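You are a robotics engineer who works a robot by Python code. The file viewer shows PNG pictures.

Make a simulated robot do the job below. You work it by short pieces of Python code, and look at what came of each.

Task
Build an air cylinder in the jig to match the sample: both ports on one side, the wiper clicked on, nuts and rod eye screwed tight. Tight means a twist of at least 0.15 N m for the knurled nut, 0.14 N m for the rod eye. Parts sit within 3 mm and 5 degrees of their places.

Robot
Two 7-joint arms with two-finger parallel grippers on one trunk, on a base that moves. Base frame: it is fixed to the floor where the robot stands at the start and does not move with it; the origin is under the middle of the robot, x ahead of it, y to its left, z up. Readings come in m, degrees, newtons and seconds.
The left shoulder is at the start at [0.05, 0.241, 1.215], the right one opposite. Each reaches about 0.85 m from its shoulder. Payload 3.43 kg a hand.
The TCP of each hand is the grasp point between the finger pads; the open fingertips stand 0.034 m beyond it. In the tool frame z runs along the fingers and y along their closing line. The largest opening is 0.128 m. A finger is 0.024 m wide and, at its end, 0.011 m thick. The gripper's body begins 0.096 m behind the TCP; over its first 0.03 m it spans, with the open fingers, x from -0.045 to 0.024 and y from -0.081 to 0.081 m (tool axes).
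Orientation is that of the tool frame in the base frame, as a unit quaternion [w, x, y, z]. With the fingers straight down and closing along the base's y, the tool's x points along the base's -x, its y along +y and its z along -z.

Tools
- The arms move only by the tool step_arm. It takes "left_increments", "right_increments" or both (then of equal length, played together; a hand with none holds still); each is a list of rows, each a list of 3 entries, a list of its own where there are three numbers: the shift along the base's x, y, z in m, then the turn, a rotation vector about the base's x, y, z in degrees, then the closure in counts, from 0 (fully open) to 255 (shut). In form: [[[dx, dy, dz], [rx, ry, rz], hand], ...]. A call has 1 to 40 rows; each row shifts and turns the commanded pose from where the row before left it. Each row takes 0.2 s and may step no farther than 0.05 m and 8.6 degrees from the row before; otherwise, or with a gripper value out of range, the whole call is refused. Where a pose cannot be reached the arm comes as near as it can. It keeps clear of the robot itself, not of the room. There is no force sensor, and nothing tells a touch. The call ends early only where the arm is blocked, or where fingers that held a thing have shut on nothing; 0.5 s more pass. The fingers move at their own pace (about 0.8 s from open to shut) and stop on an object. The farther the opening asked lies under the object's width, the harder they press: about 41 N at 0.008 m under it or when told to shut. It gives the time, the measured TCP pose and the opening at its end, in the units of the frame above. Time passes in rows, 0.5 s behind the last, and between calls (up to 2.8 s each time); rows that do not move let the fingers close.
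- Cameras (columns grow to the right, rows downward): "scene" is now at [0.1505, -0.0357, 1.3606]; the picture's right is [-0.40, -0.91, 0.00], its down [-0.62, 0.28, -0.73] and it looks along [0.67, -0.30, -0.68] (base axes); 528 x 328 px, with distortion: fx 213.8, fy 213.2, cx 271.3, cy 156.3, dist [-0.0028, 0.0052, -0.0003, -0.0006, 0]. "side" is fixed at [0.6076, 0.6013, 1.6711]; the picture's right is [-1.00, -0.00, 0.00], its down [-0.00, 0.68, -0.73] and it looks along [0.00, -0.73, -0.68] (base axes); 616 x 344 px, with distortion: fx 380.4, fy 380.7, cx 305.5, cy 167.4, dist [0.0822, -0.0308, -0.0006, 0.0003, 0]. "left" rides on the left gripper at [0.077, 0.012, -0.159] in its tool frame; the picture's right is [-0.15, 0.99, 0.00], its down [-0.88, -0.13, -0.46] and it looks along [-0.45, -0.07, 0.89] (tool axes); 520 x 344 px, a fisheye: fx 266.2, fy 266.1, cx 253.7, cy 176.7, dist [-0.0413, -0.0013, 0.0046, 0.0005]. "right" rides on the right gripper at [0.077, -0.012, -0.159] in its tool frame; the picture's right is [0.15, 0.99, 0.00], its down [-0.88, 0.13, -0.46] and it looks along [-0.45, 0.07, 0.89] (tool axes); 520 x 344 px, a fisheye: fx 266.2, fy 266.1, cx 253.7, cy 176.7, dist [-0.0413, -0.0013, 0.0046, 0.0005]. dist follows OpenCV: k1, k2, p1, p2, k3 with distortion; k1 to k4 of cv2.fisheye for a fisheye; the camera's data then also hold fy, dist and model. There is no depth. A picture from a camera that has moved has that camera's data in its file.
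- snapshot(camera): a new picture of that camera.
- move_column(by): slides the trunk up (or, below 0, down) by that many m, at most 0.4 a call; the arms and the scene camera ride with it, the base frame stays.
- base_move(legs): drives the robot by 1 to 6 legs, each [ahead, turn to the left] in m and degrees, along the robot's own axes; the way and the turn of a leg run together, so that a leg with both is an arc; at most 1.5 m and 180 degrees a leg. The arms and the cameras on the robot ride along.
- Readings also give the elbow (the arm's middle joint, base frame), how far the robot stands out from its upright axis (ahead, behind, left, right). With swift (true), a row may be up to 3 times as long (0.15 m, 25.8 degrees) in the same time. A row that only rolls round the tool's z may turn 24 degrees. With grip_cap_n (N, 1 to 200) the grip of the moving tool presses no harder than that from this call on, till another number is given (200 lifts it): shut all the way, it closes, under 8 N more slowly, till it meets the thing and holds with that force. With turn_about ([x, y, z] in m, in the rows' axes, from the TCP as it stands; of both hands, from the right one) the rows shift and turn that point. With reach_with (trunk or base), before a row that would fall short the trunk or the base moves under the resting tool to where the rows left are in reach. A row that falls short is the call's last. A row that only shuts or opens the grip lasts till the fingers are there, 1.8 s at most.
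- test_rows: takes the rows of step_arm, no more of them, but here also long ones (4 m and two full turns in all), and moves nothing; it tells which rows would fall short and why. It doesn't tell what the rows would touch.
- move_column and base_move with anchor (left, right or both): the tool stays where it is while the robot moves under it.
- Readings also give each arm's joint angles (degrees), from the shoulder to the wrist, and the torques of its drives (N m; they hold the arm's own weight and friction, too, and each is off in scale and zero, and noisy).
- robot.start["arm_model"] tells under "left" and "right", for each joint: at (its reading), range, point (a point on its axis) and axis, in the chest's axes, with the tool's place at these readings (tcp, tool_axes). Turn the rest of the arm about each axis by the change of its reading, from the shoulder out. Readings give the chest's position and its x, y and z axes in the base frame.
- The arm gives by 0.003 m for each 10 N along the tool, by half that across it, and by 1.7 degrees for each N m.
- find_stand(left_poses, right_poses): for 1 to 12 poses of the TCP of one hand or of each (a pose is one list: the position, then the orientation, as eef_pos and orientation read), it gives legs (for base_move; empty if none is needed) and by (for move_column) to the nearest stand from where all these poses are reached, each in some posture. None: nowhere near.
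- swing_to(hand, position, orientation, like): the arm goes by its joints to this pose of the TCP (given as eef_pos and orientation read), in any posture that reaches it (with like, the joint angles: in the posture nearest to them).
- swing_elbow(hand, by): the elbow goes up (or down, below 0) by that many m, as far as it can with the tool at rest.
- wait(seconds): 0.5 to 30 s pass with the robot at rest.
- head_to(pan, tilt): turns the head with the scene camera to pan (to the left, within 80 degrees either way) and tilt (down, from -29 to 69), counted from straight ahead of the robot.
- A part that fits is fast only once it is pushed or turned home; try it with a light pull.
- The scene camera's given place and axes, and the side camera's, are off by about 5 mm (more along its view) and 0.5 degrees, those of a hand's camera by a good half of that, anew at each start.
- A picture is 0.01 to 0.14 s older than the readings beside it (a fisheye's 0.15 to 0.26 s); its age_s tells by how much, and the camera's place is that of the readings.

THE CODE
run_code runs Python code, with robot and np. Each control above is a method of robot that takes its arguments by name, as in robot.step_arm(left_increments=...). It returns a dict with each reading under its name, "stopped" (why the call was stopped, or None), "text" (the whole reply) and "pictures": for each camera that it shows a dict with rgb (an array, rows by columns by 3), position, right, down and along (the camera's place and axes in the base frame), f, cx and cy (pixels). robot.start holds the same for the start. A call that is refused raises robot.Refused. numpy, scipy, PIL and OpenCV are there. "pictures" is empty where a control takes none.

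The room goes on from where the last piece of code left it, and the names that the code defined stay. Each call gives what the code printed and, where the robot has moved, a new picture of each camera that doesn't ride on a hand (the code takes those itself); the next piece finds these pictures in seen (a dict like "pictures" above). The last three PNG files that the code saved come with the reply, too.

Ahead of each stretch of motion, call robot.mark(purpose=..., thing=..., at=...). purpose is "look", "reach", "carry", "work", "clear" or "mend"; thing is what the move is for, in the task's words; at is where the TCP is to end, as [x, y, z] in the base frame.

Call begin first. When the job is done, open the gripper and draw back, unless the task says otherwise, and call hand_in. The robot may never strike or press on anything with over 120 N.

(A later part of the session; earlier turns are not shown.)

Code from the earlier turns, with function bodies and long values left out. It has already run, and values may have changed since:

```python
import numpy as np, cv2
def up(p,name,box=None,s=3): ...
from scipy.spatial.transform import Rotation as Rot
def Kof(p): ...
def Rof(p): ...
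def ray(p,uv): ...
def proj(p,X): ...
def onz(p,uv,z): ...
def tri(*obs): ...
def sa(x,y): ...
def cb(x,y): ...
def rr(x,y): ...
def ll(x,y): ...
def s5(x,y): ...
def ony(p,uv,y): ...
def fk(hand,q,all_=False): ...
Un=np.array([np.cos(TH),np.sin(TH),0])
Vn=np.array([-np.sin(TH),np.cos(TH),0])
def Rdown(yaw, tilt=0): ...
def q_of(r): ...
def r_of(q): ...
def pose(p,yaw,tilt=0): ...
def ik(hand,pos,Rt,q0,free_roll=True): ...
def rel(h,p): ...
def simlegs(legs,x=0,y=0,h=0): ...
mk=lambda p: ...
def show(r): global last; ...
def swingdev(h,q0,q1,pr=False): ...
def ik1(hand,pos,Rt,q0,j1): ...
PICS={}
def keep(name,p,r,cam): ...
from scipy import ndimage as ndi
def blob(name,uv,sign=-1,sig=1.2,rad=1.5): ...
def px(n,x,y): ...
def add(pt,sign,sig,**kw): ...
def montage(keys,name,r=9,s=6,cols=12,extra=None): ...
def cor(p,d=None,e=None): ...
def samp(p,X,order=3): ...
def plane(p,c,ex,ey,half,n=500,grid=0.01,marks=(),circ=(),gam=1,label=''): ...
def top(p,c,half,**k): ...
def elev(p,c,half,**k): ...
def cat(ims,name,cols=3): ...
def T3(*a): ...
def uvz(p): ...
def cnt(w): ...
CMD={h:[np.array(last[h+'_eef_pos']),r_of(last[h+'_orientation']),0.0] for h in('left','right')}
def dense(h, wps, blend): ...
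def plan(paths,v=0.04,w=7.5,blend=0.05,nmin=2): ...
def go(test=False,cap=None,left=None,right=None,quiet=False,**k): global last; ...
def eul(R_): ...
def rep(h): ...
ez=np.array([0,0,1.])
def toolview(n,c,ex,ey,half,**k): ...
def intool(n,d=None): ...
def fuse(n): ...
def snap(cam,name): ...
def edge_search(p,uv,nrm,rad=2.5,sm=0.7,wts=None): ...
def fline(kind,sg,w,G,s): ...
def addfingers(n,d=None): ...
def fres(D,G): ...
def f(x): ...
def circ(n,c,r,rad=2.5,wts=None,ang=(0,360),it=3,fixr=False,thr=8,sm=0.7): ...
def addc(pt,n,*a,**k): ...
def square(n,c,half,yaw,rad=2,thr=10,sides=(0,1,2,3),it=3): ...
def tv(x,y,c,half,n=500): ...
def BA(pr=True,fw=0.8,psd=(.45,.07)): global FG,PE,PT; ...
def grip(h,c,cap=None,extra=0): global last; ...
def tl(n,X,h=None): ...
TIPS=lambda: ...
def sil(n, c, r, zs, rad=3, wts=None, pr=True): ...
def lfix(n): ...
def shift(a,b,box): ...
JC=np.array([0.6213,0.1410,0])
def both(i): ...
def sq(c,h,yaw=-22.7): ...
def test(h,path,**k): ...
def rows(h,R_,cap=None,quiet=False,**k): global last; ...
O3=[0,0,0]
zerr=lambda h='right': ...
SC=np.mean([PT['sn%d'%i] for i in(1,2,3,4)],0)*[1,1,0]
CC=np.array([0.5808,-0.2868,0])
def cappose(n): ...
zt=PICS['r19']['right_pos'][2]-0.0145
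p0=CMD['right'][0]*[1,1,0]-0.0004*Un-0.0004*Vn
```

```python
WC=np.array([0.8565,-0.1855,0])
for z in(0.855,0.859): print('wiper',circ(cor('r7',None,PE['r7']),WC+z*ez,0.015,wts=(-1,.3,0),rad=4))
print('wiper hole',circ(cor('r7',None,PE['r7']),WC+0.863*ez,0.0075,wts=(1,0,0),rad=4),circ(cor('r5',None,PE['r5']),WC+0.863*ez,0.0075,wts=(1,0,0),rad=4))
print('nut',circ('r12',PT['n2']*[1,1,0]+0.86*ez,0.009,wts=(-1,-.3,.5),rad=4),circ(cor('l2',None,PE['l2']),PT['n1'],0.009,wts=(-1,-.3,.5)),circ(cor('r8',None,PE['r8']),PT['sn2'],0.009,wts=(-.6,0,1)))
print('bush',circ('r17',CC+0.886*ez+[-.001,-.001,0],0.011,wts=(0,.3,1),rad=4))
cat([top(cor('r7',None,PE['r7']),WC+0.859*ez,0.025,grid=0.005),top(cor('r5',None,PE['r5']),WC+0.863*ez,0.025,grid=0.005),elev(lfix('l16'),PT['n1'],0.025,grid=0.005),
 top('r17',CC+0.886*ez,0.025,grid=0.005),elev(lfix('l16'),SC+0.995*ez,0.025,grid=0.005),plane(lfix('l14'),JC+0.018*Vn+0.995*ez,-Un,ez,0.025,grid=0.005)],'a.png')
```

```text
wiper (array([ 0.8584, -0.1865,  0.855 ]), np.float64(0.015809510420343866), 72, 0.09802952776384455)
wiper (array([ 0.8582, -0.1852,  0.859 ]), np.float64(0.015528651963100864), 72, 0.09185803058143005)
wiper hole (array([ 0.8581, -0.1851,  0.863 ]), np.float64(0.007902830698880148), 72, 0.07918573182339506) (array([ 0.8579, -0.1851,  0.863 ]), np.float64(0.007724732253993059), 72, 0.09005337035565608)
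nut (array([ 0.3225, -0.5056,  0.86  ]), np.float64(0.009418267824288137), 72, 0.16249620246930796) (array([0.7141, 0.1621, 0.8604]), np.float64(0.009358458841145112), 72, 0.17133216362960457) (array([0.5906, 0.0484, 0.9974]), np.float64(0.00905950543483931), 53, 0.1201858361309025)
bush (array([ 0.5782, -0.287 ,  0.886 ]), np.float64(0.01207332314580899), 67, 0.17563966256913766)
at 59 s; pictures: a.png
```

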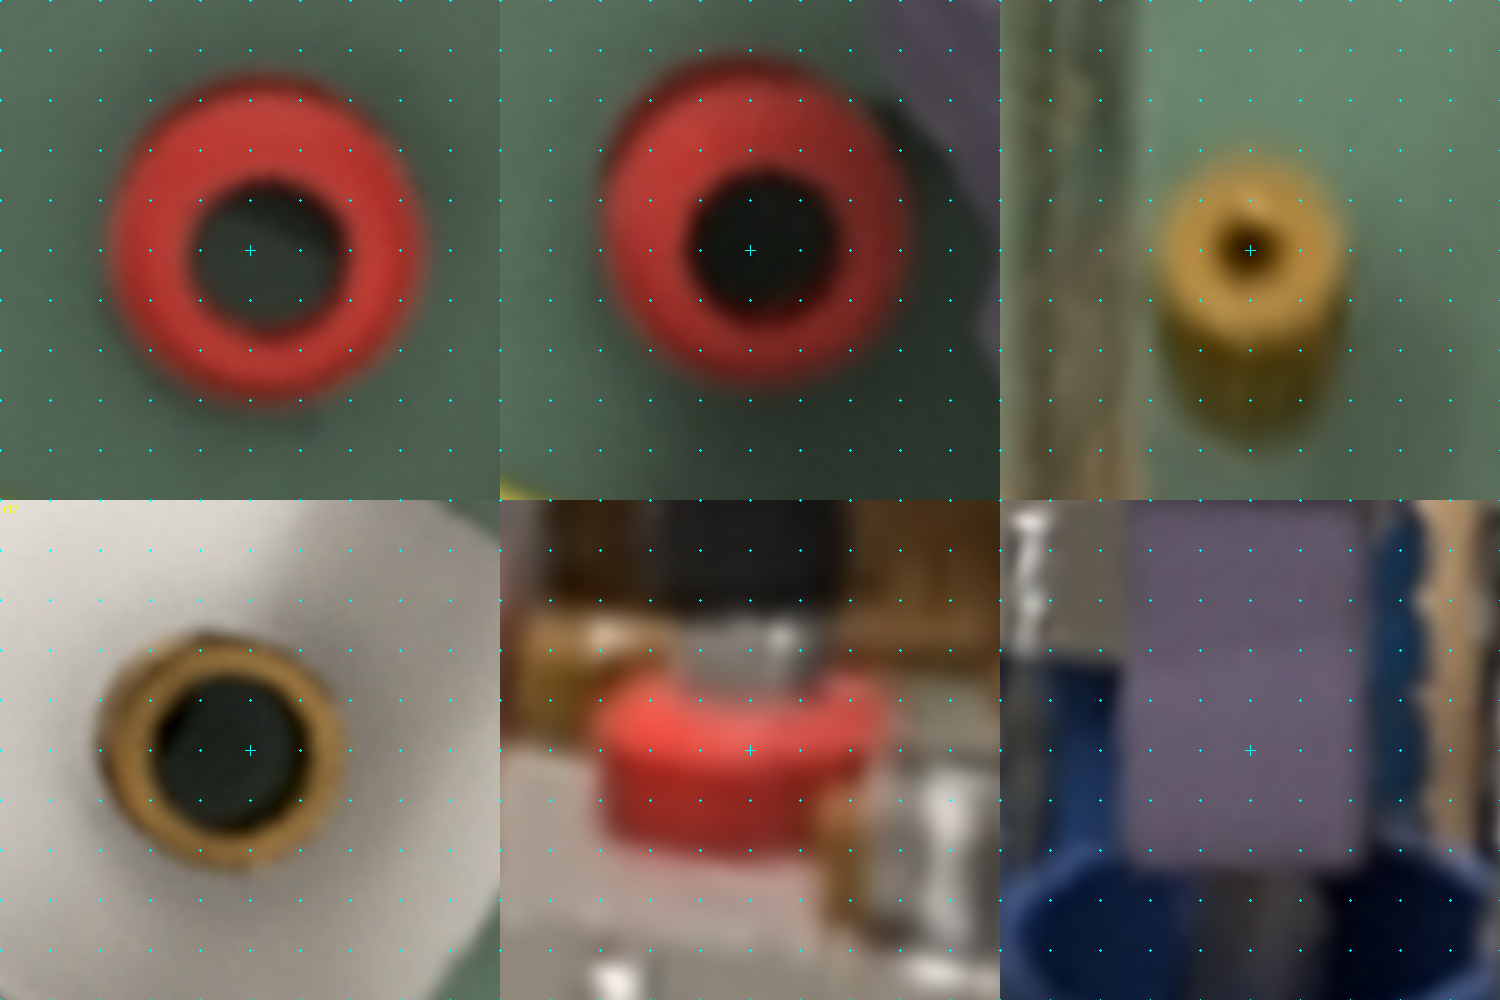

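```python
N3=np.array([0.4262,-0.5145,0])
for n in('r16','r17'): print(onz(cor(n),blob(n,proj(cor(n),N3+0.86*ez)[0],-1,1.2,3),0.86))
aJ=np.radians(-22.55);Uj=np.array([np.cos(aJ),np.sin(aJ),0]);Vj=np.array([-Uj[1],Uj[0],0])
ROD={k:JC+0.027*(a*Uj+b*Vj) for k,(a,b) in dict(A=(1,1),B=(1,-1),C=(-1,-1),D=(-1,1)).items()}
p0=CMD['right'][0]*[1,1,0]
def to_right(p0,N,yaw,y0,w0=0.036,zend=0.925):
    return [(p0+1.122*ez,Rdown(y0+(yaw-y0)*0.05),cnt(w0)),((0.65,-0.03,1.115),Rdown(y0+(yaw-y0)*0.3)),((0.61,-0.2,1.04),Rdown(y0+(yaw-y0)*0.55),cnt(0.04)),(N+[0.012,0.03,zend+0.045],Rdown(yaw),cnt(0.036)),(N+zend*ez,)]
def to_jig(N,tg,yaw,y1=72):
    return [(N+0.975*ez,),((0.61,-0.2,1.05),Rdown(yaw+(y1-yaw)*0.45)),((0.65,-0.04,1.12),Rdown(yaw+(y1-yaw)*0.7)),(tg*[1,1,0]+1.112*ez,Rdown(y1)),(tg,)]
path=to_right(p0,N3,-55,-22.55,0.085)
ok=test('right',path) and test('right',path+[(N3+0.887*ez,)]+to_jig(N3,ROD['D']+1.045*ez,-55),v=0.07,w=14)
if ok:
    robot.mark(purpose='clear',thing='front cap',at=(p0+1.1*ez).tolist())
    rows('right',[([0,0,0.004],O3,cnt(0.085)),(O3,O3,cnt(0.085))])
    assert last['right_gripper_width']>0.078
    robot.mark(purpose='reach',thing='knurled nut',at=(N3+0.887*ez).tolist())
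    go(right=path,blend=0.045)
```

```text
[ 0.4259 -0.5105  0.86  ]
[ 0.4256 -0.5101  0.86  ]
20 every row is in reach 
28 every row is in reach 
59.5 right [0.6236, 0.1409, 1.007] [-22.73  -0.27  -0.18] err mm [-0.1  0.1  1. ] deg [-0.27 -0.18 -0.18] w 0.0844 
    q [103.8, 4.1, -95.7, 110.1, -78.8, 81.2, -63.4] tau [7.11, 0.86, 4.11, -0.74, -0.02, 0.03, -0.03]
64.8 right [0.4241, -0.5142, 0.9245] [-54.92   0.05  -0.15] err mm [-2.1  0.3 -0.5] deg [-0.05  0.15  0.08] w 0.0367 
    q [99.3, 114.5, -104.6, 97.9, -94.7, 84.6, -151.5] tau [-0.03, -2.18, 4.54, 0.78, 0.02, 0.16, 0.04]
at 65 s; pictures: scene, side
```

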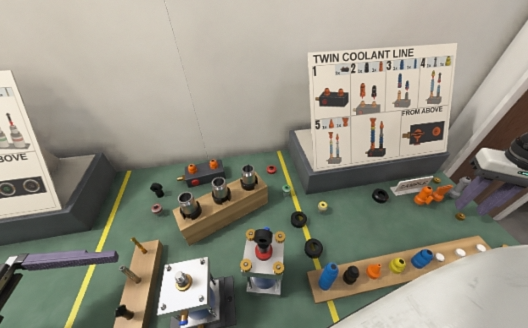

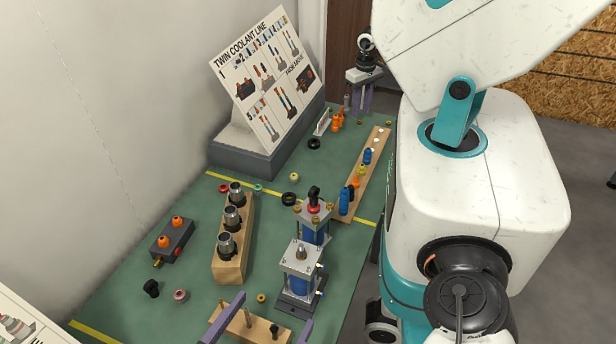

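```python
both(21);snap('scene','c21');snap('side','s21')
def findnut(n,N,z=0.8595):
    p=cor(n);c=N*[1,1,0]+z*ez
    g=np.arange(-0.022,0.022,0.0005);X=c+np.stack(np.meshgrid(g,g)+(np.zeros((len(g),len(g))),),-1) if isinstance(np.meshgrid(g,g),tuple) else c+np.stack(np.meshgrid(g,g)+[np.zeros((len(g),len(g)))],-1)
    a=samp(p,X,1);m=ndi.binary_fill_holes((a[...,0]>a[...,2]*1.5+8)&(a[...,0]>a[...,1]))
    if m.sum()>200: c=X[m].mean(0)
    o=circ(p,c,0.0093,wts=(-1,-.3,.5),rad=3);h=onz(p,blob(n,proj(p,o[0])[0],-1,2.4,3),z)
    print('outline',o,tl(n,o[0]),'\nhole',h,tl(n,h));return h
h=findnut('r21',N3+[0,0.003,0])
up(PICS['r21'],'a.png',None,3);up(PICS['l21'],'b.png',(180,0,330,170),5)
```

```text
right fused [ 0.4243 -0.515   0.9251] [-54.91   0.04  -0.13] cmd [ 0.4262 -0.5145  0.925 ]
outline (array([ 0.4243, -0.5144,  0.8595]), np.float64(0.009191967146680307), 72, 0.08520658891618282) [ 0.4787  0.4971 65.5571] 
hole [ 0.424  -0.514   0.8595] [ 0.9636  0.5171 65.5574]
at 65 s; pictures: a.png, b.png
```

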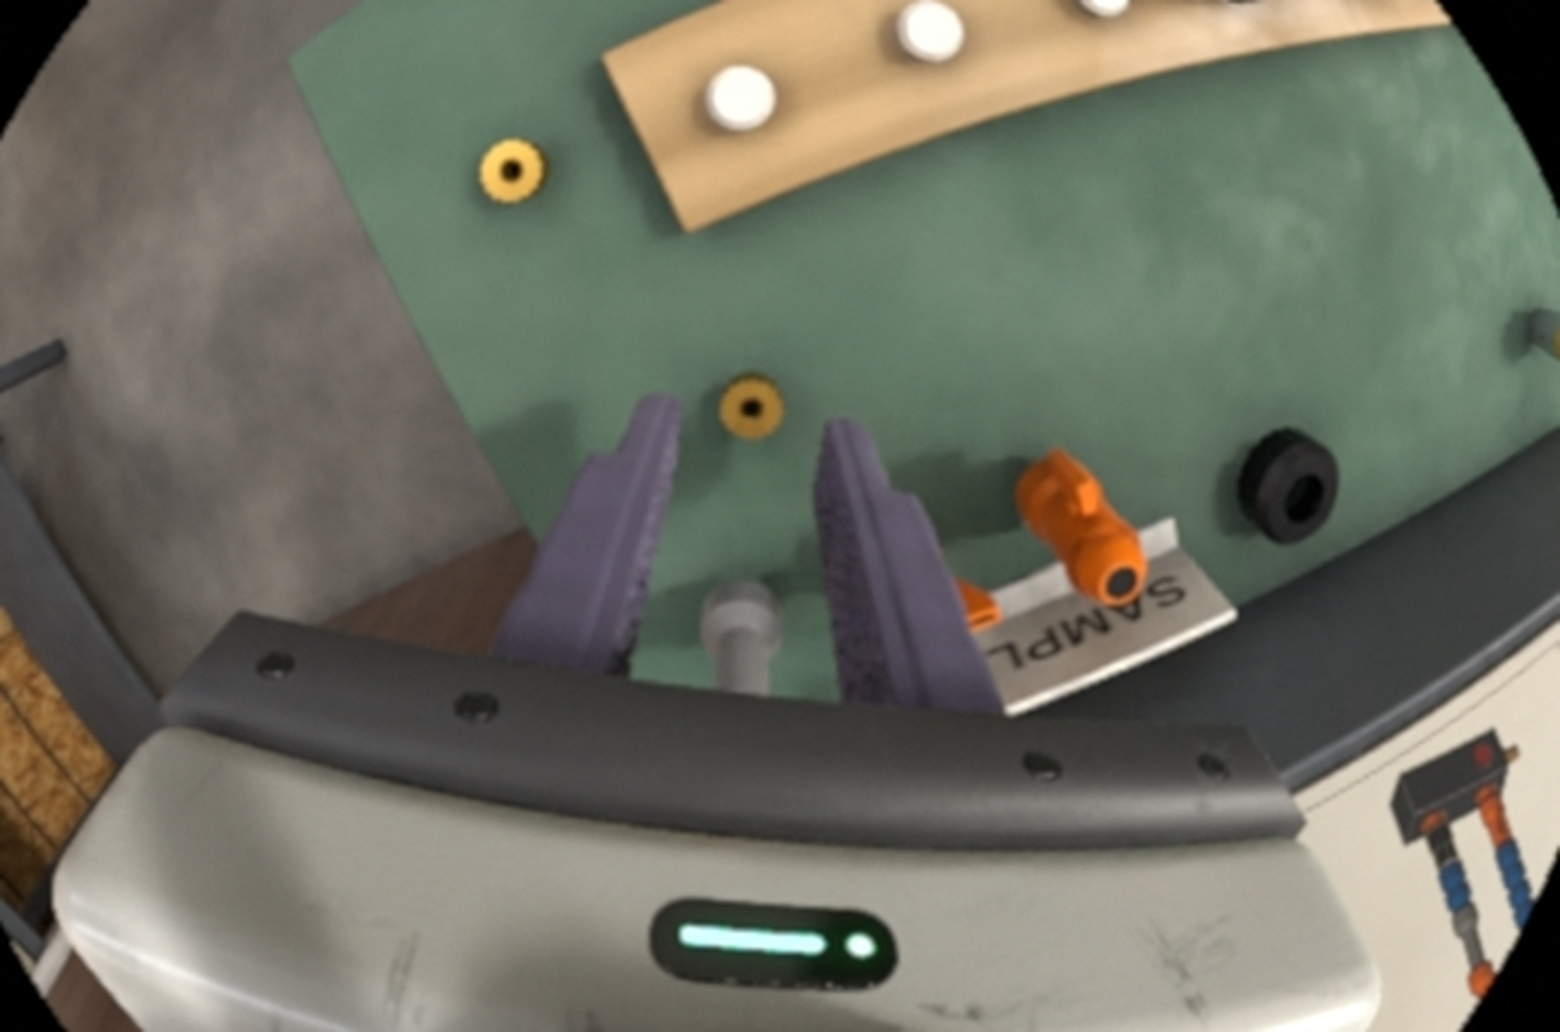

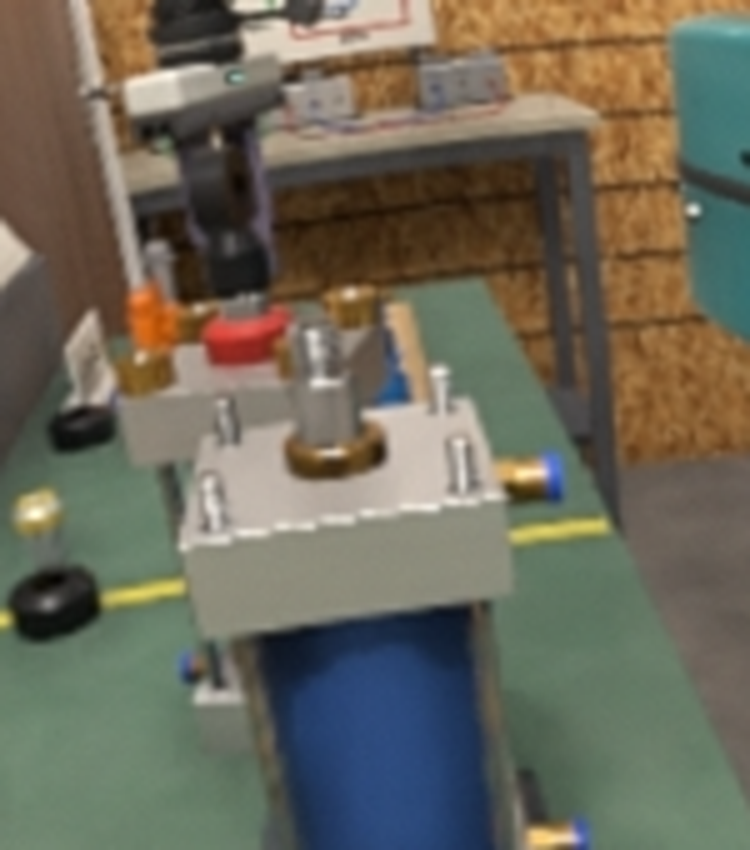

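```python
GN=CMD['right'][0]*[1,1,0]+[-0.0004,0.0007,0.8865]
go(right=[(GN,None,cnt(0.03))],v=0.016)
```

```text
66.0 right [0.4251, -0.5137, 0.8868] [-54.92   0.2   -0.11] err mm [-0.7  0.1  0.3] deg [0.11 0.2  0.08] w 0.0306 
    q [97.5, 113.0, -110.8, 96.4, -94.6, 76.8, -151.1] tau [0.15, -1.59, 4.3, 0.9, -0.08, 0.03, 0.03]
at 66 s; pictures: scene, side
```

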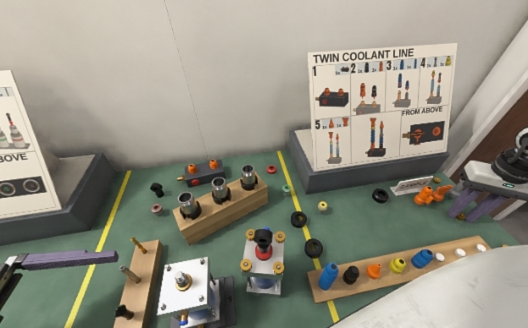

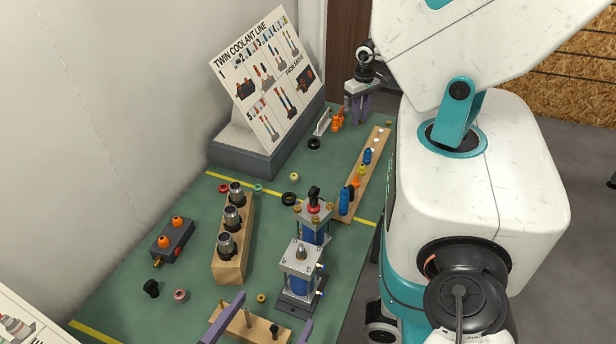

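```python
both(22)
h=findnut('r22',N3)
if np.abs(tl('r22',h)[:2]).max()<2.5: grip('right',255,cap=26)
up(PICS['r22'],'a.png',(170,90,340,220),5)
```

```text
right fused [ 0.4247 -0.5136  0.8862] [-54.91   0.32  -0.12] cmd [ 0.4258 -0.5138  0.8865]
outline (array([ 0.4235, -0.5118,  0.8595]), np.float64(0.009214280071584605), 72, 0.08107925583488829) [ 1.9167  0.1113 26.6856] 
hole [ 0.423  -0.5112  0.8595] [ 2.738   0.0692 26.6903]
at 66 s; pictures: a.png
```

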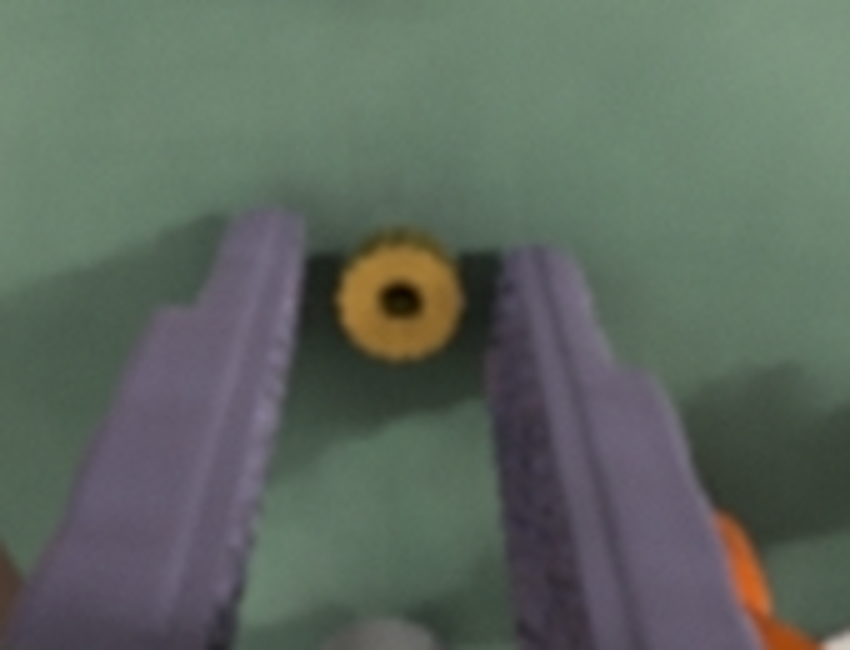

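```python
A=PICS['r22']['right_R']
rows('right',[(A[:,0]*0.0019*[1,1,0],O3,cnt(0.028)),(O3,O3,255)],cap=26)
```

```text
67.1 right [0.4238, -0.5104, 0.8864] [-54.92   0.05  -0.15] err mm [-0.9  1.8 -0.1] deg [-0.05  0.15  0.08] w 0.0184 
    q [98.7, 113.7, -111.3, 97.0, -95.3, 77.4, -151.0] tau [-0.02, -1.83, 4.28, 0.87, -0.1, 0.05, 0.03]
at 67 s; pictures: scene, side
```

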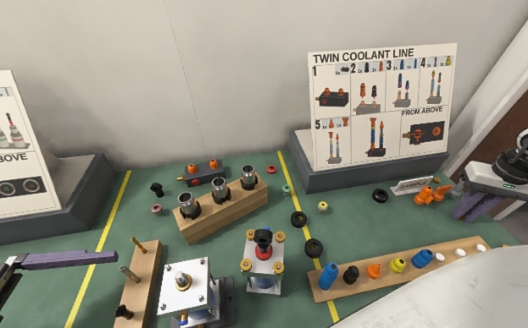

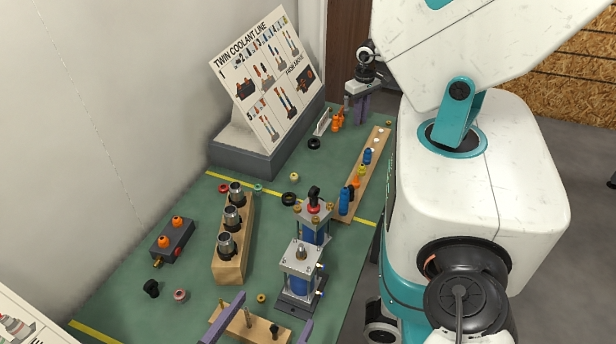

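```python
both(23)
def nut_in_tool(n,z=0.0267,r=0.0092):
    o=circ(intool(n),(0,0,z),r,wts=(-1,-.3,.5),rad=4);print('nut in tool',(o[0]*1000).round(2),round(o[1]*1000,2),o[2],round(o[3],2));return o[0]
nut_in_tool('r23')
up(PICS['r23'],'a.png',(170,90,340,220),5)
```

```text
right fused [ 0.4234 -0.5118  0.8862] [-54.92   0.07  -0.22] cmd [ 0.4247 -0.5122  0.8865]
nut in tool [-1.71 -0.08 26.7 ] 9.19 70 0.15
at 67 s; pictures: a.png
```

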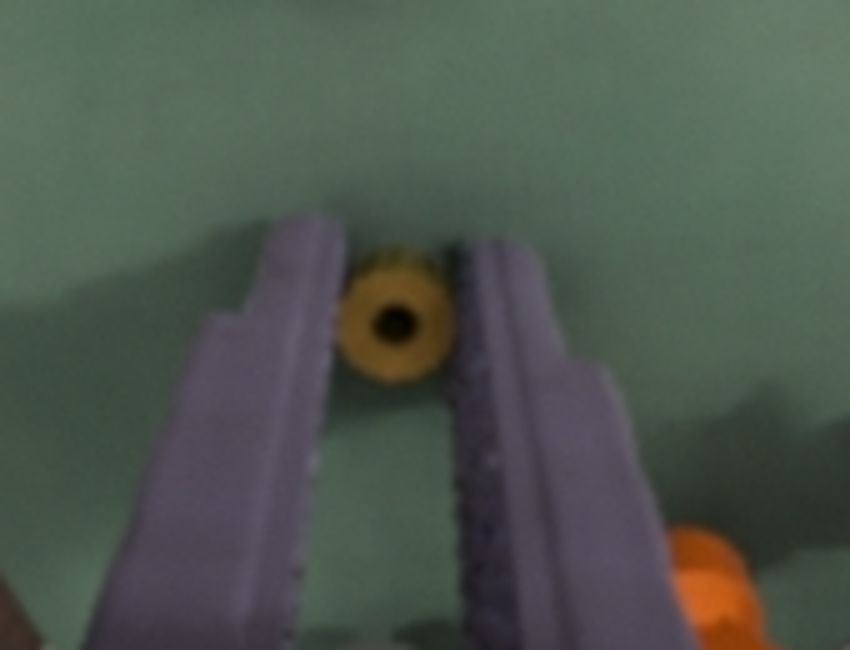

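```python
NT=np.array([-0.0017,0,0.0367])
tg=ROD['D']+1.0125*ez-Rdown(72).apply(NT)+[0.0005,-0.0005,0]
path=to_jig(CMD['right'][0]*[1,1,0],tg,-55)
if test('right',path):
    robot.mark(purpose='carry',thing='knurled nut',at=(ROD['D']+1.036*ez).tolist())
    go(right=path,blend=0.04,w=8.2)
```

```text
20 every row is in reach 
72.5 right [0.6059, 0.175, 1.0494] [71.86 -0.09 -0.07] err mm [-0.8  0.8  0.2] deg [ 0.07 -0.09 -0.14] w 0.018 
    q [103.7, -1.3, -87.3, 106.8, -76.3, 88.3, -154.1] tau [6.74, 1.29, 3.94, -0.93, -0.09, -0.07, -0.08]
at 73 s; pictures: scene, side
```

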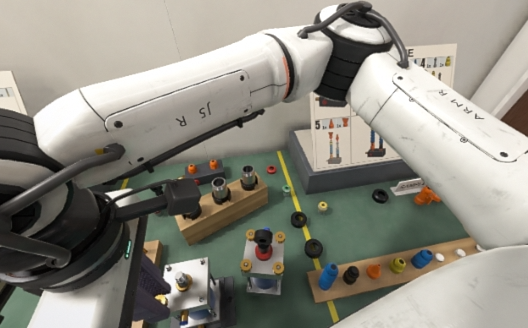

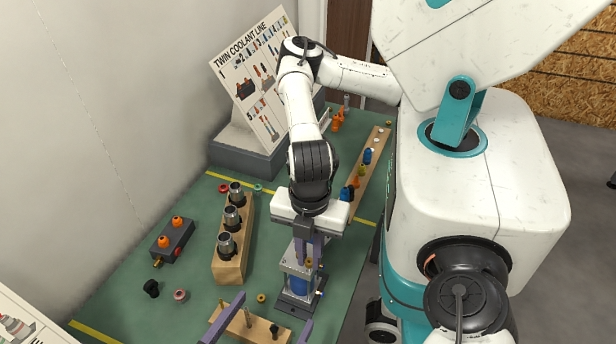

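```python
both(24)
def lnow(n):
    # the resting left camera, corrected for its small drift
    q=lfix(n);d=shift('l3',n,(160,190,230,235));q['cx']=q['cx']+d[0];q['cy']=q['cy']+d[1];return q
def nutcheck(i,k):
    n='r%s'%i;p=PICS[n];t=nut_in_tool(n);X=p['right_pos']+p['right_R']@(t+[0,0,0.01])
    o=square(n,JC+0.9935*ez,0.035,-22.55,rad=5);print('cap',o)
    d=X-(ROD[k]-JC+o[0]);print('nut bottom',X,'off rod u,v mm',round(d@Uj*1000,2),round(d@Vj*1000,2))
    L_=lnow('l%s'%i)
    cat([top(n,JC+0.9935*ez,0.06,marks=sq(o[0],o[1]/1000,o[2]),n=750),elev(L_,ROD[k]+1.005*ez,0.025,grid=0.005,n=750)],'a.png')
    sil(L_,ROD[k],0.0092,X[2]+np.array([0.0,0.002,0.004]),wts=(-1,-.2,1.2))
    return d
d=nutcheck(24,'D')
up(PICS['r24'],'b.png',None,2)
```

```text
right fused [0.6059 0.1741 1.0497] [71.87 -0.05 -0.11] cmd [0.6067 0.1742 1.0492]
nut in tool [-1.86 -0.1  26.7 ] 9.71 72 0.15
cap (array([0.6224, 0.1422, 0.9935]), np.float64(34.73420437259039), np.float64(-22.748990615180833), 88, np.float64(0.09278013266620633))
nut bottom [0.6067 0.1758 1.013 ] off rod u,v mm -0.48 -1.97
off [-0.8 -0.1  0.3] r [7.5 8.3 8.3] ex [-0.9   0.44  0.  ]
at 73 s; pictures: a.png, b.png
```

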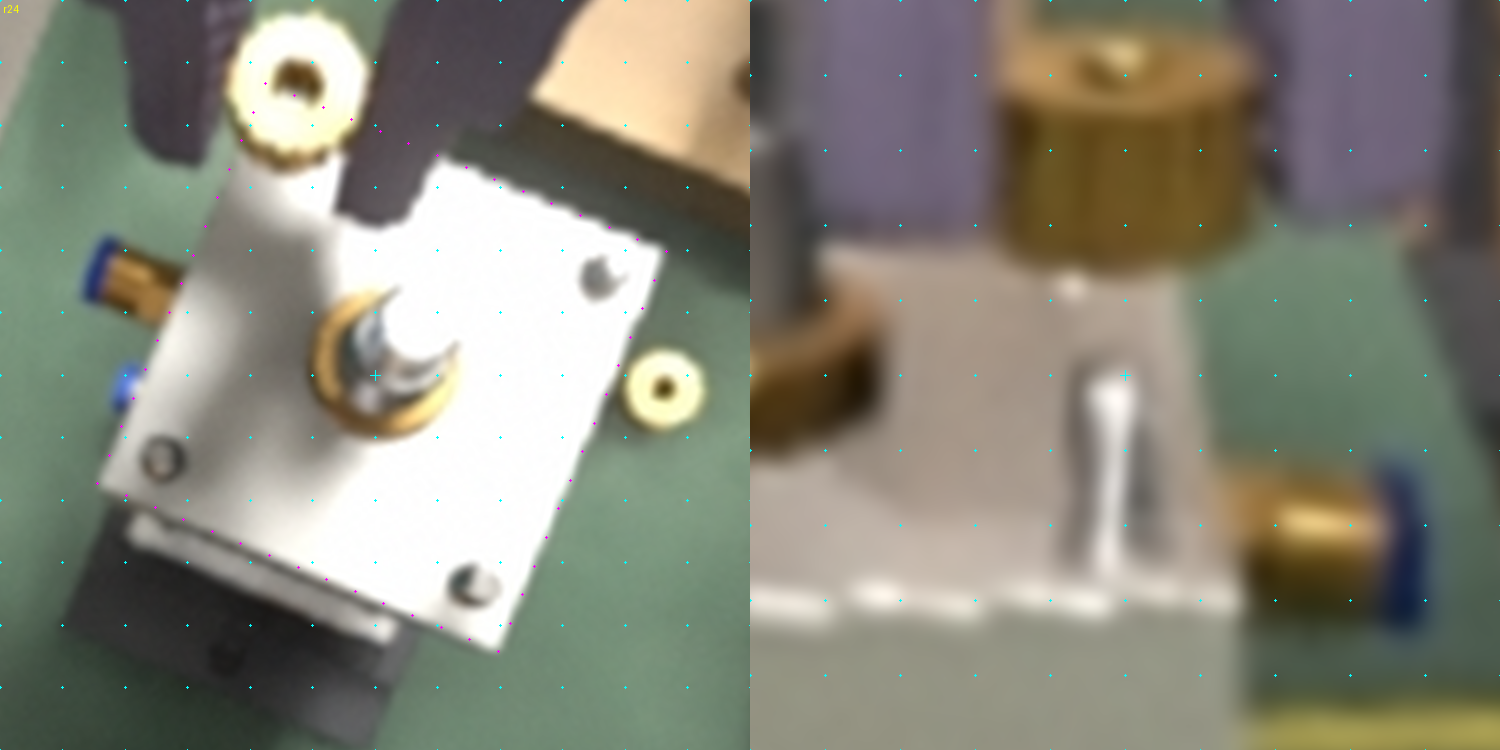

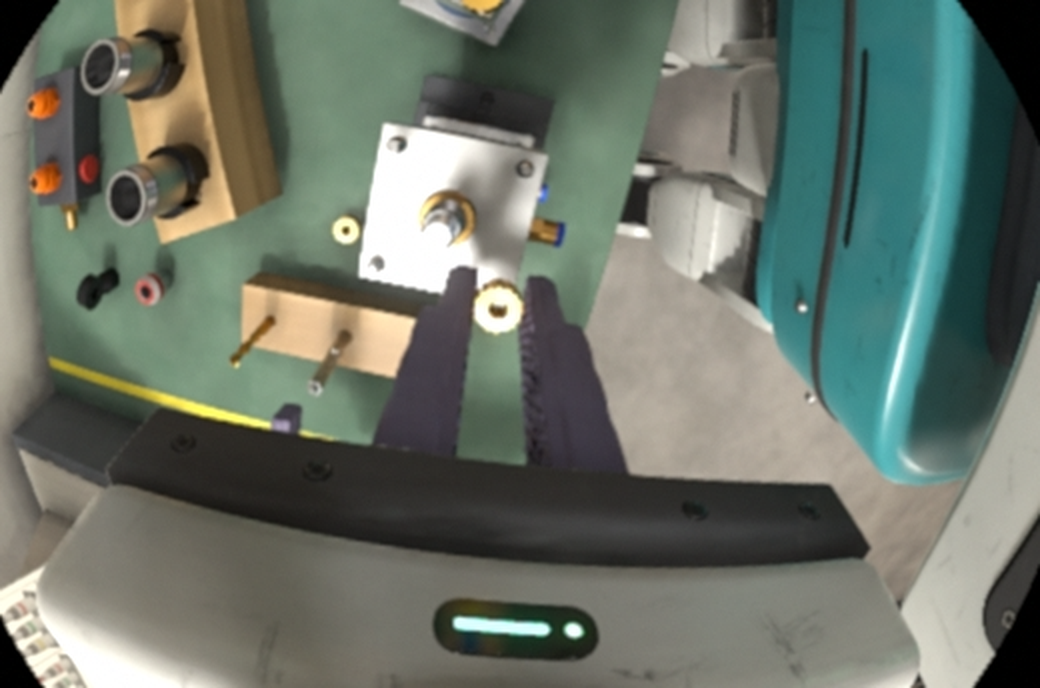

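```python
snap('scene','c24')
o=square('c21',JC+0.9935*ez,0.035,-22.55,rad=3);print(o)
cat([elev('c21',ROD['D']+1.01*ez,0.03,grid=0.005),elev('c24',ROD['D']+1.01*ez,0.03,grid=0.005),top('c21',JC+1.0045*ez,0.05,marks=[ROD[k] for k in ROD])],'a.png')
```

```text
(array([0.6205, 0.1409, 0.9935]), np.float64(34.9304361865016), np.float64(-22.810069469800858), 100, np.float64(0.13713199681691535))
at 73 s; pictures: a.png
```

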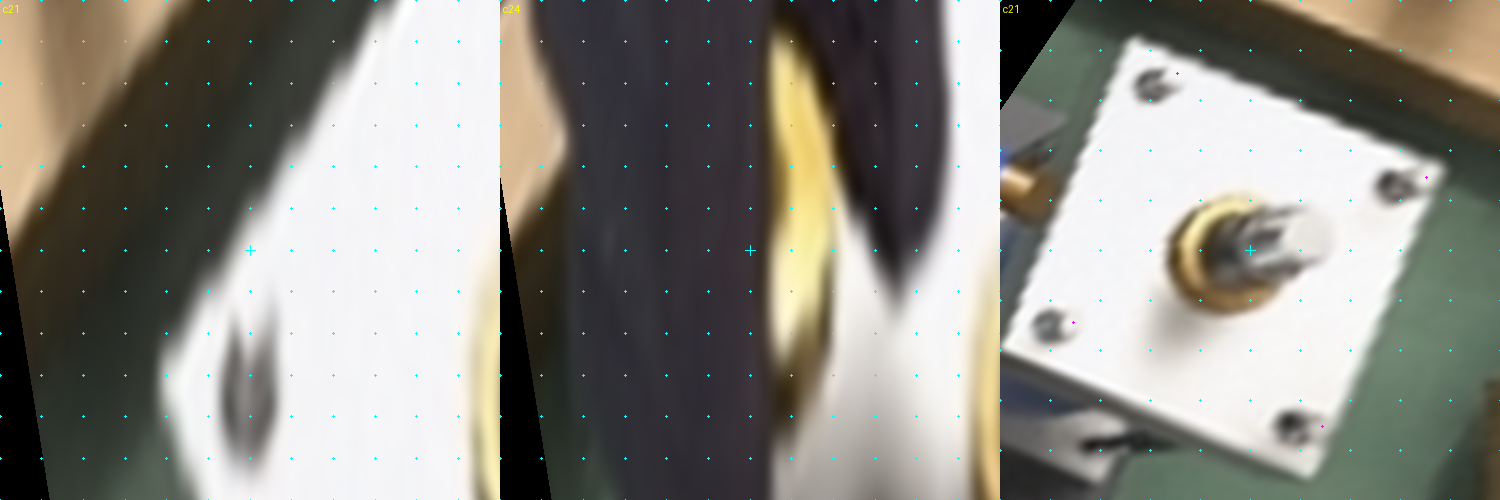

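```python
go(right=[(CMD['right'][0]+0.0007*Uj+0.0023*Vj-0.007*ez,Rdown(80))],v=0.004,w=5)
```

```text
73.6 right [0.6088, 0.1758, 1.0436] [79.86 -0.09 -0.07] err mm [ 0.6 -0.2  1.4] deg [ 0.07 -0.09 -0.14] w 0.018 
    q [102.4, -1.9, -87.6, 106.1, -77.6, 88.5, -162.2] tau [7.07, 1.17, 4.16, -0.62, -0.07, 0.0, -0.02]
at 74 s; pictures: scene, side
```

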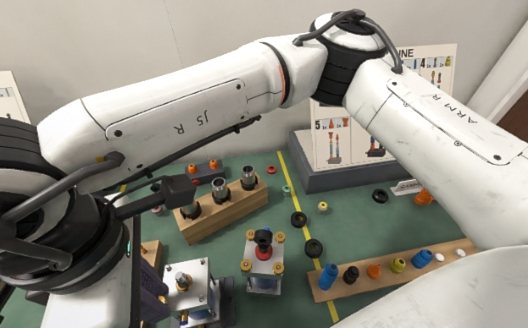

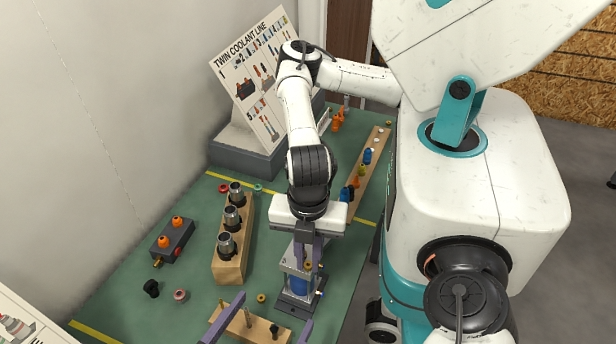

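```python
both(25);d=nutcheck(25,'D');snap('scene','c25')
cat([elev('c25',ROD['D']+1.01*ez,0.03,grid=0.005)],'b.png')
```

```text
right fused [0.6085 0.1755 1.043 ] [79.84  0.04 -0.15] cmd [0.6082 0.176  1.0422]
nut in tool [-1.85 -0.07 26.7 ] 9.45 72 0.08
cap (array([0.6239, 0.1418, 0.9935]), np.float64(34.74329378559136), np.float64(-21.84816050756538), 91, np.float64(0.09441260692375408))
nut bottom [0.609  0.1773 1.0063] off rod u,v mm -0.44 0.06
off [0.3 0.6 0.7] r [7.5 7.6 7.5] ex [-0.9   0.44  0.  ]
at 74 s; pictures: a.png, b.png
```

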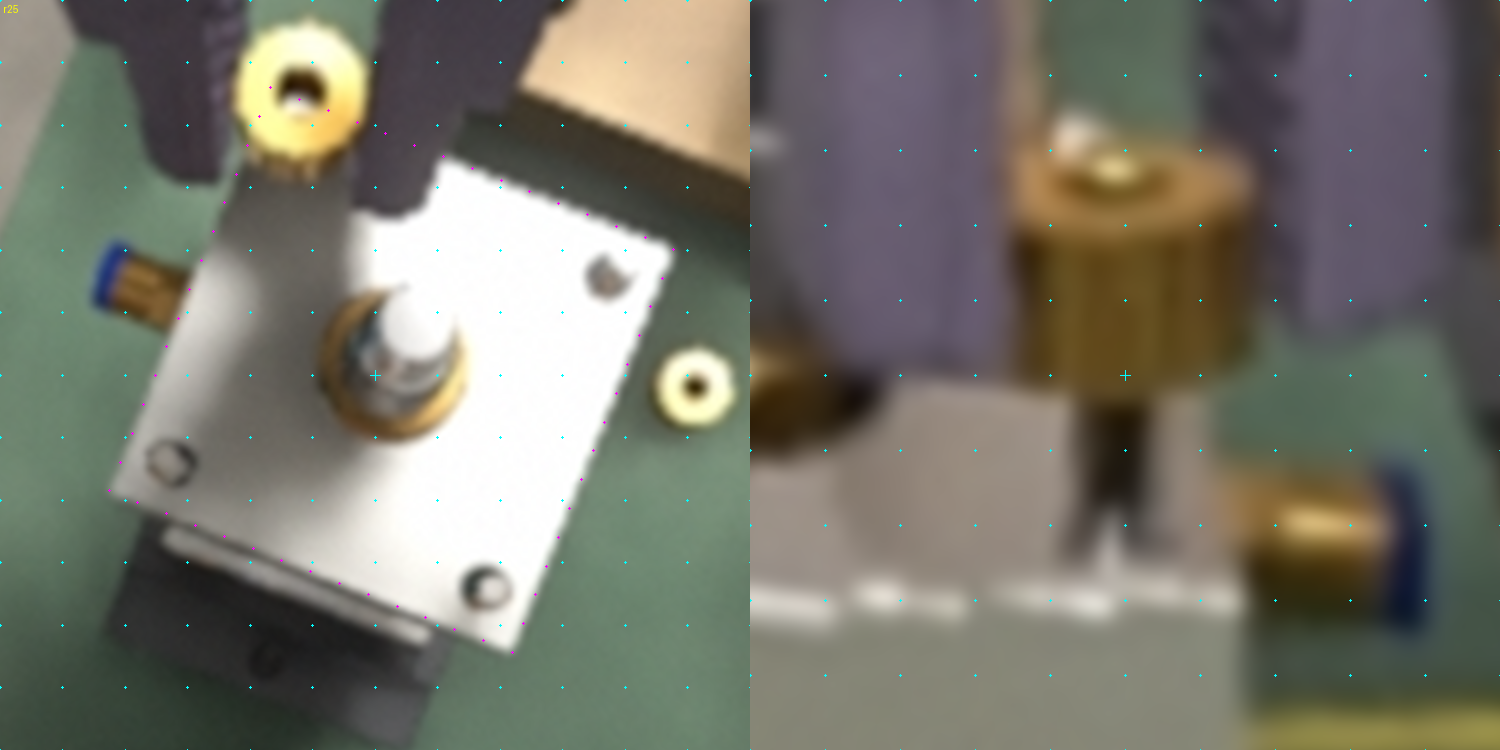

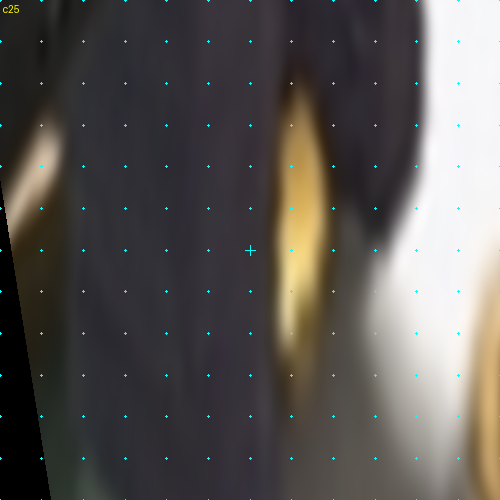

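```python
go(right=[(CMD['right'][0]+0.0004*Uj-0.008*ez,)],v=0.0025)
```

```text
74.9 right [0.6071, 0.1764, 1.036] [79.86  0.25  0.06] err mm [-1.5  0.5  1.8] deg [-0.24  0.1  -0.14] w 0.018 
    q [101.8, -2.0, -88.5, 106.3, -78.3, 87.9, -162.0] tau [7.03, 1.27, 4.5, -0.89, -0.35, -0.83, -0.03]
at 75 s; pictures: scene, side
```

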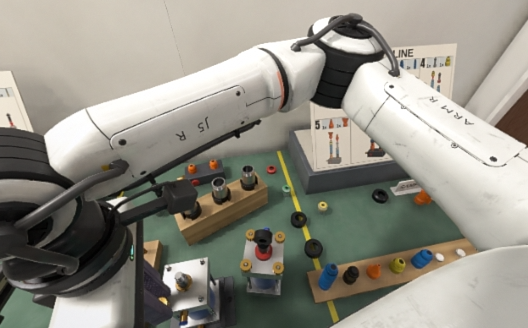

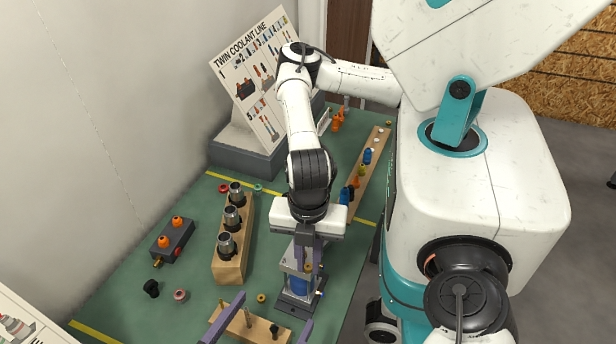

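```python
both(26);d=nutcheck(26,'D')
```

```text
right fused [0.6073 0.1752 1.036 ] [79.83  0.24  0.02] cmd [0.6086 0.1759 1.0342]
nut in tool [-1.86 -0.05 26.7 ] 9.5 72 0.09
cap (array([0.6225, 0.1415, 0.9935]), np.float64(34.86927054648129), np.float64(-22.891615050292007), 89, np.float64(0.07951661605714122))
nut bottom [0.6076 0.1769 0.9993] off rod u,v mm -0.29 -0.03
off [1.4 1.3 1.2] r [8.  7.7 7.7] ex [-0.9   0.44  0.  ]
at 75 s; pictures: a.png
```

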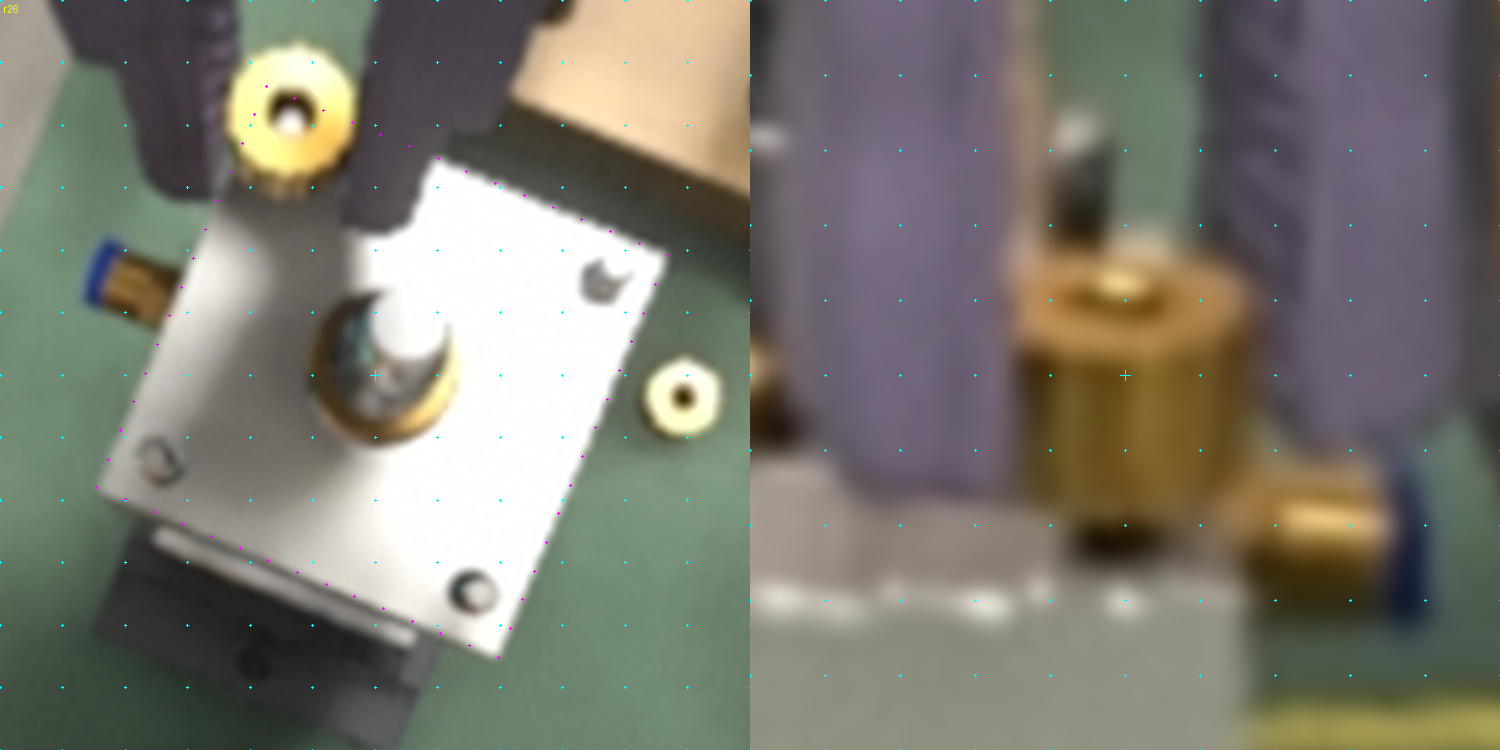

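```python
def screw(h,ang,dz=0,step=20,ecc=None,c=None,shift_=(0,0,0),quiet=False):
    # turn about the held part's own axis (ecc: its place in the tool frame)
    ecc=NT if ecc is None else ecc;n=int(np.ceil(abs(ang)/step));R0=CMD[h][1];R_=[]
    for i in range(n):
        a=(Rot.from_euler('z',ang*i/n,degrees=True)*R0).apply(ecc);b=(Rot.from_euler('z',ang*(i+1)/n,degrees=True)*R0).apply(ecc)
        R_.append((a-b+(np.array(shift_)+dz*ez)/n,[0,0,ang/n],CMD[h][2] if c is None else c))
    rows(h,R_,quiet=quiet)
robot.mark(purpose='work',thing='knurled nut',at=(ROD['D']+1.030*ez).tolist())
rows('right',[([-0.0003,0,-0.0015],O3,255)]*2)
try: screw('right',-60,0,step=15)
except robot.Refused as e: print('refused',e)
```

```text
75.5 right [0.6089, 0.1751, 1.0346] [79.86  0.07 -0.09] err mm [ 0.9 -0.8  3.4] deg [-0.09 -0.07 -0.14] w 0.018 
    q [101.7, -2.0, -88.6, 106.4, -78.6, 87.8, -161.9] tau [5.64, 0.59, 2.95, -0.6, -0.41, -1.14, -0.03]
76.7 right [0.6061, 0.1782, 1.0337] [20.28 -0.03 -0.47] err mm [-0.6  1.2  2.5] deg [-0.43 -0.19  0.28] w 0.018 
    q [106.3, -2.4, -91.8, 106.3, -75.1, 83.6, -103.1] tau [6.3, 0.64, 2.79, -1.24, -0.36, -0.88, 0.03]
at 77 s; pictures: scene, side
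```

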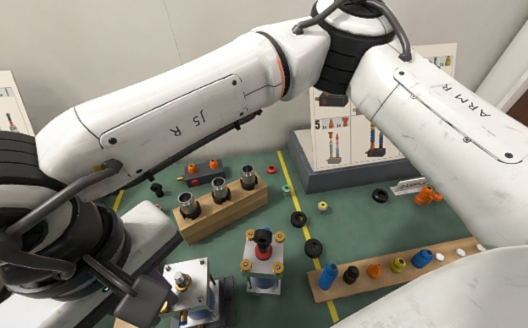

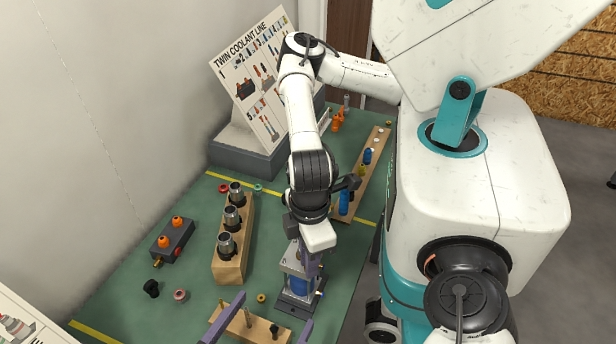

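```python
screw('right',-135,-0.0005,step=20,shift_=(0,-0.0004,0))
```

```text
78.5 right [0.6086, 0.1782, 1.0326] [-114.91   -0.29   -0.18] err mm [-0.4 -0.5  1.9] deg [-0.18  0.29  0.09] w 0.018 
    q [121.2, -4.6, -103.1, 105.5, -61.8, 68.9, 25.3] tau [5.81, 1.68, 2.69, -1.62, -0.11, -1.11, 0.05]
at 79 s; pictures: scene, side
```

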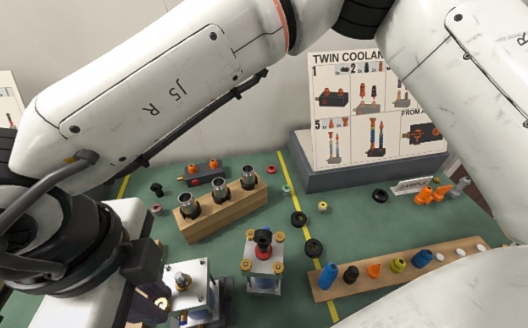

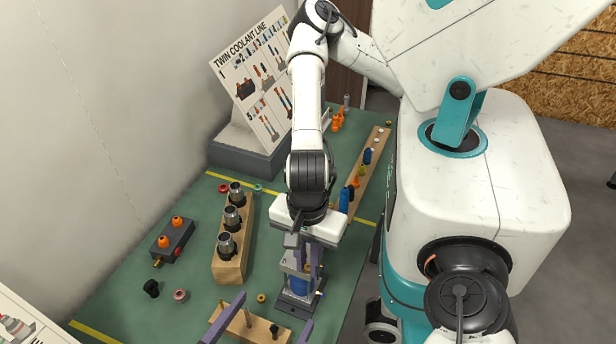

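```python
both(27);d=nutcheck(27,'D')
```

```text
right fused [0.608  0.1781 1.0333] [-114.85   -0.28   -0.18] cmd [0.609  0.1787 1.0307]
nut in tool [-1.56 -0.02 26.7 ] 9.16 70 0.08
cap (array([0.6193, 0.1411, 0.9935]), np.float64(34.85814761686172), np.float64(-26.91060413014353), 73, np.float64(0.23139127342390253))
nut bottom [0.6071 0.1766 0.9966] off rod u,v mm 2.18 1.1
off [1.3 1.2 0.6] r [9.7 9.2 8.5] ex [-0.9   0.44  0.  ]
at 79 s; pictures: a.png
```

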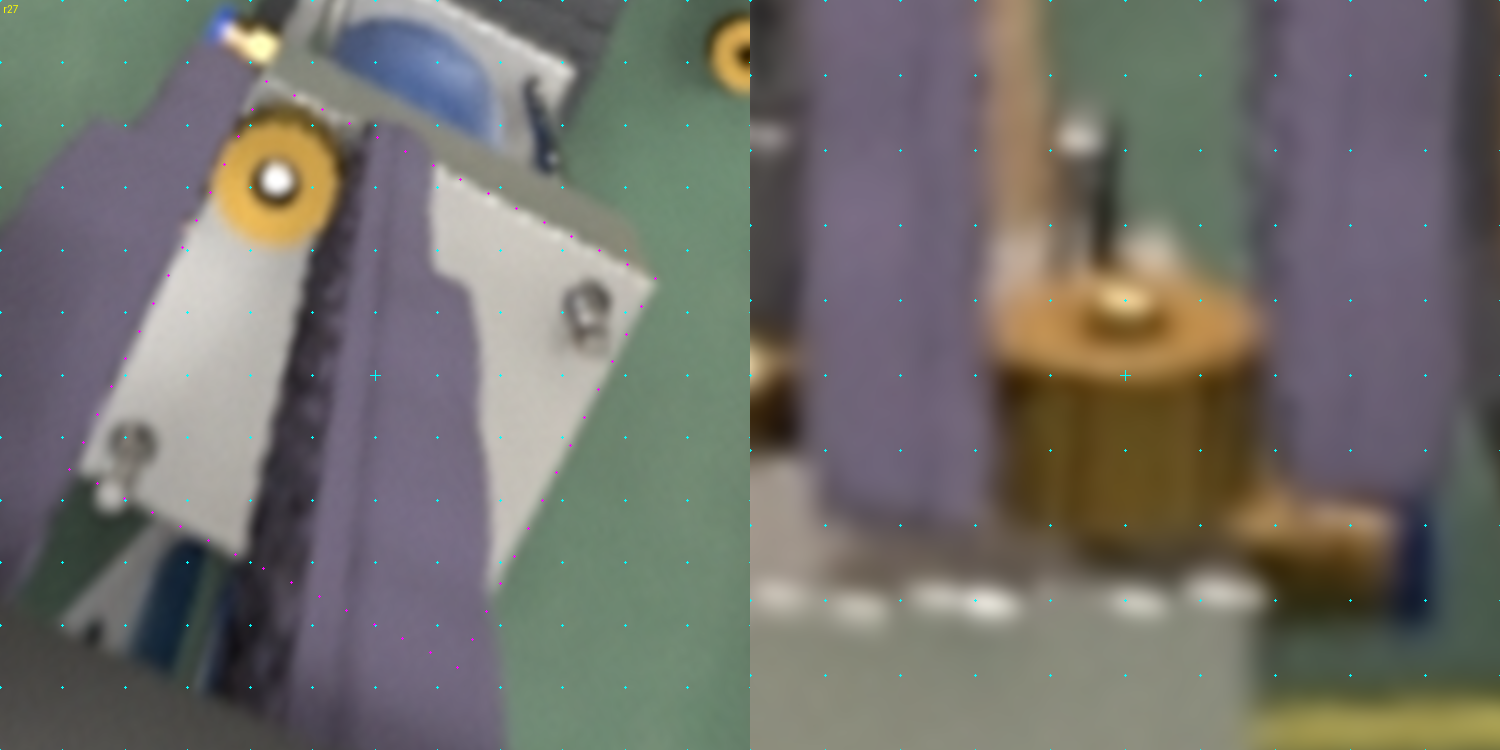

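```python
def settle(t=0.5):
    global last
    last=robot.wait(seconds=t)
def both(i,wait=True):
    if wait: settle()
    snap('right','r%s'%i);snap('left','l%s'%i);p=PICS['r%s'%i]
    print('right fused',p['right_pos'],eul(Rot.from_matrix(p['right_R'])).round(2),'cmd',CMD['right'][0]);rep('right')
both(28);d=nutcheck(28,'D')
```

```text
right fused [0.608  0.1781 1.0333] [-114.88   -0.27   -0.19] cmd [0.609  0.1787 1.0307]
79.0 right [0.6086, 0.1782, 1.0326] [-114.91   -0.29   -0.18] err mm [-0.4 -0.5  1.9] deg [-0.18  0.29  0.09] w 0.018 
    q [121.2, -4.6, -103.1, 105.5, -61.8, 68.9, 25.4] tau [5.56, 1.79, 2.75, -1.52, -0.14, -1.04, -0.04]
nut in tool [-1.58 -0.03 26.7 ] 9.17 70 0.09
cap (array([0.622 , 0.1424, 0.9935]), np.float64(35.015456973355704), np.float64(-22.679051973779963), 72, np.float64(0.13385244469597524))
nut bottom [0.6071 0.1766 0.9966] off rod u,v mm 0.2 -1.17
off [ 0.4  0.1 -0.2] r [9.6 9.3 8.9] ex [-0.9   0.44  0.  ]
at 79 s; pictures: scene, side, a.png
```

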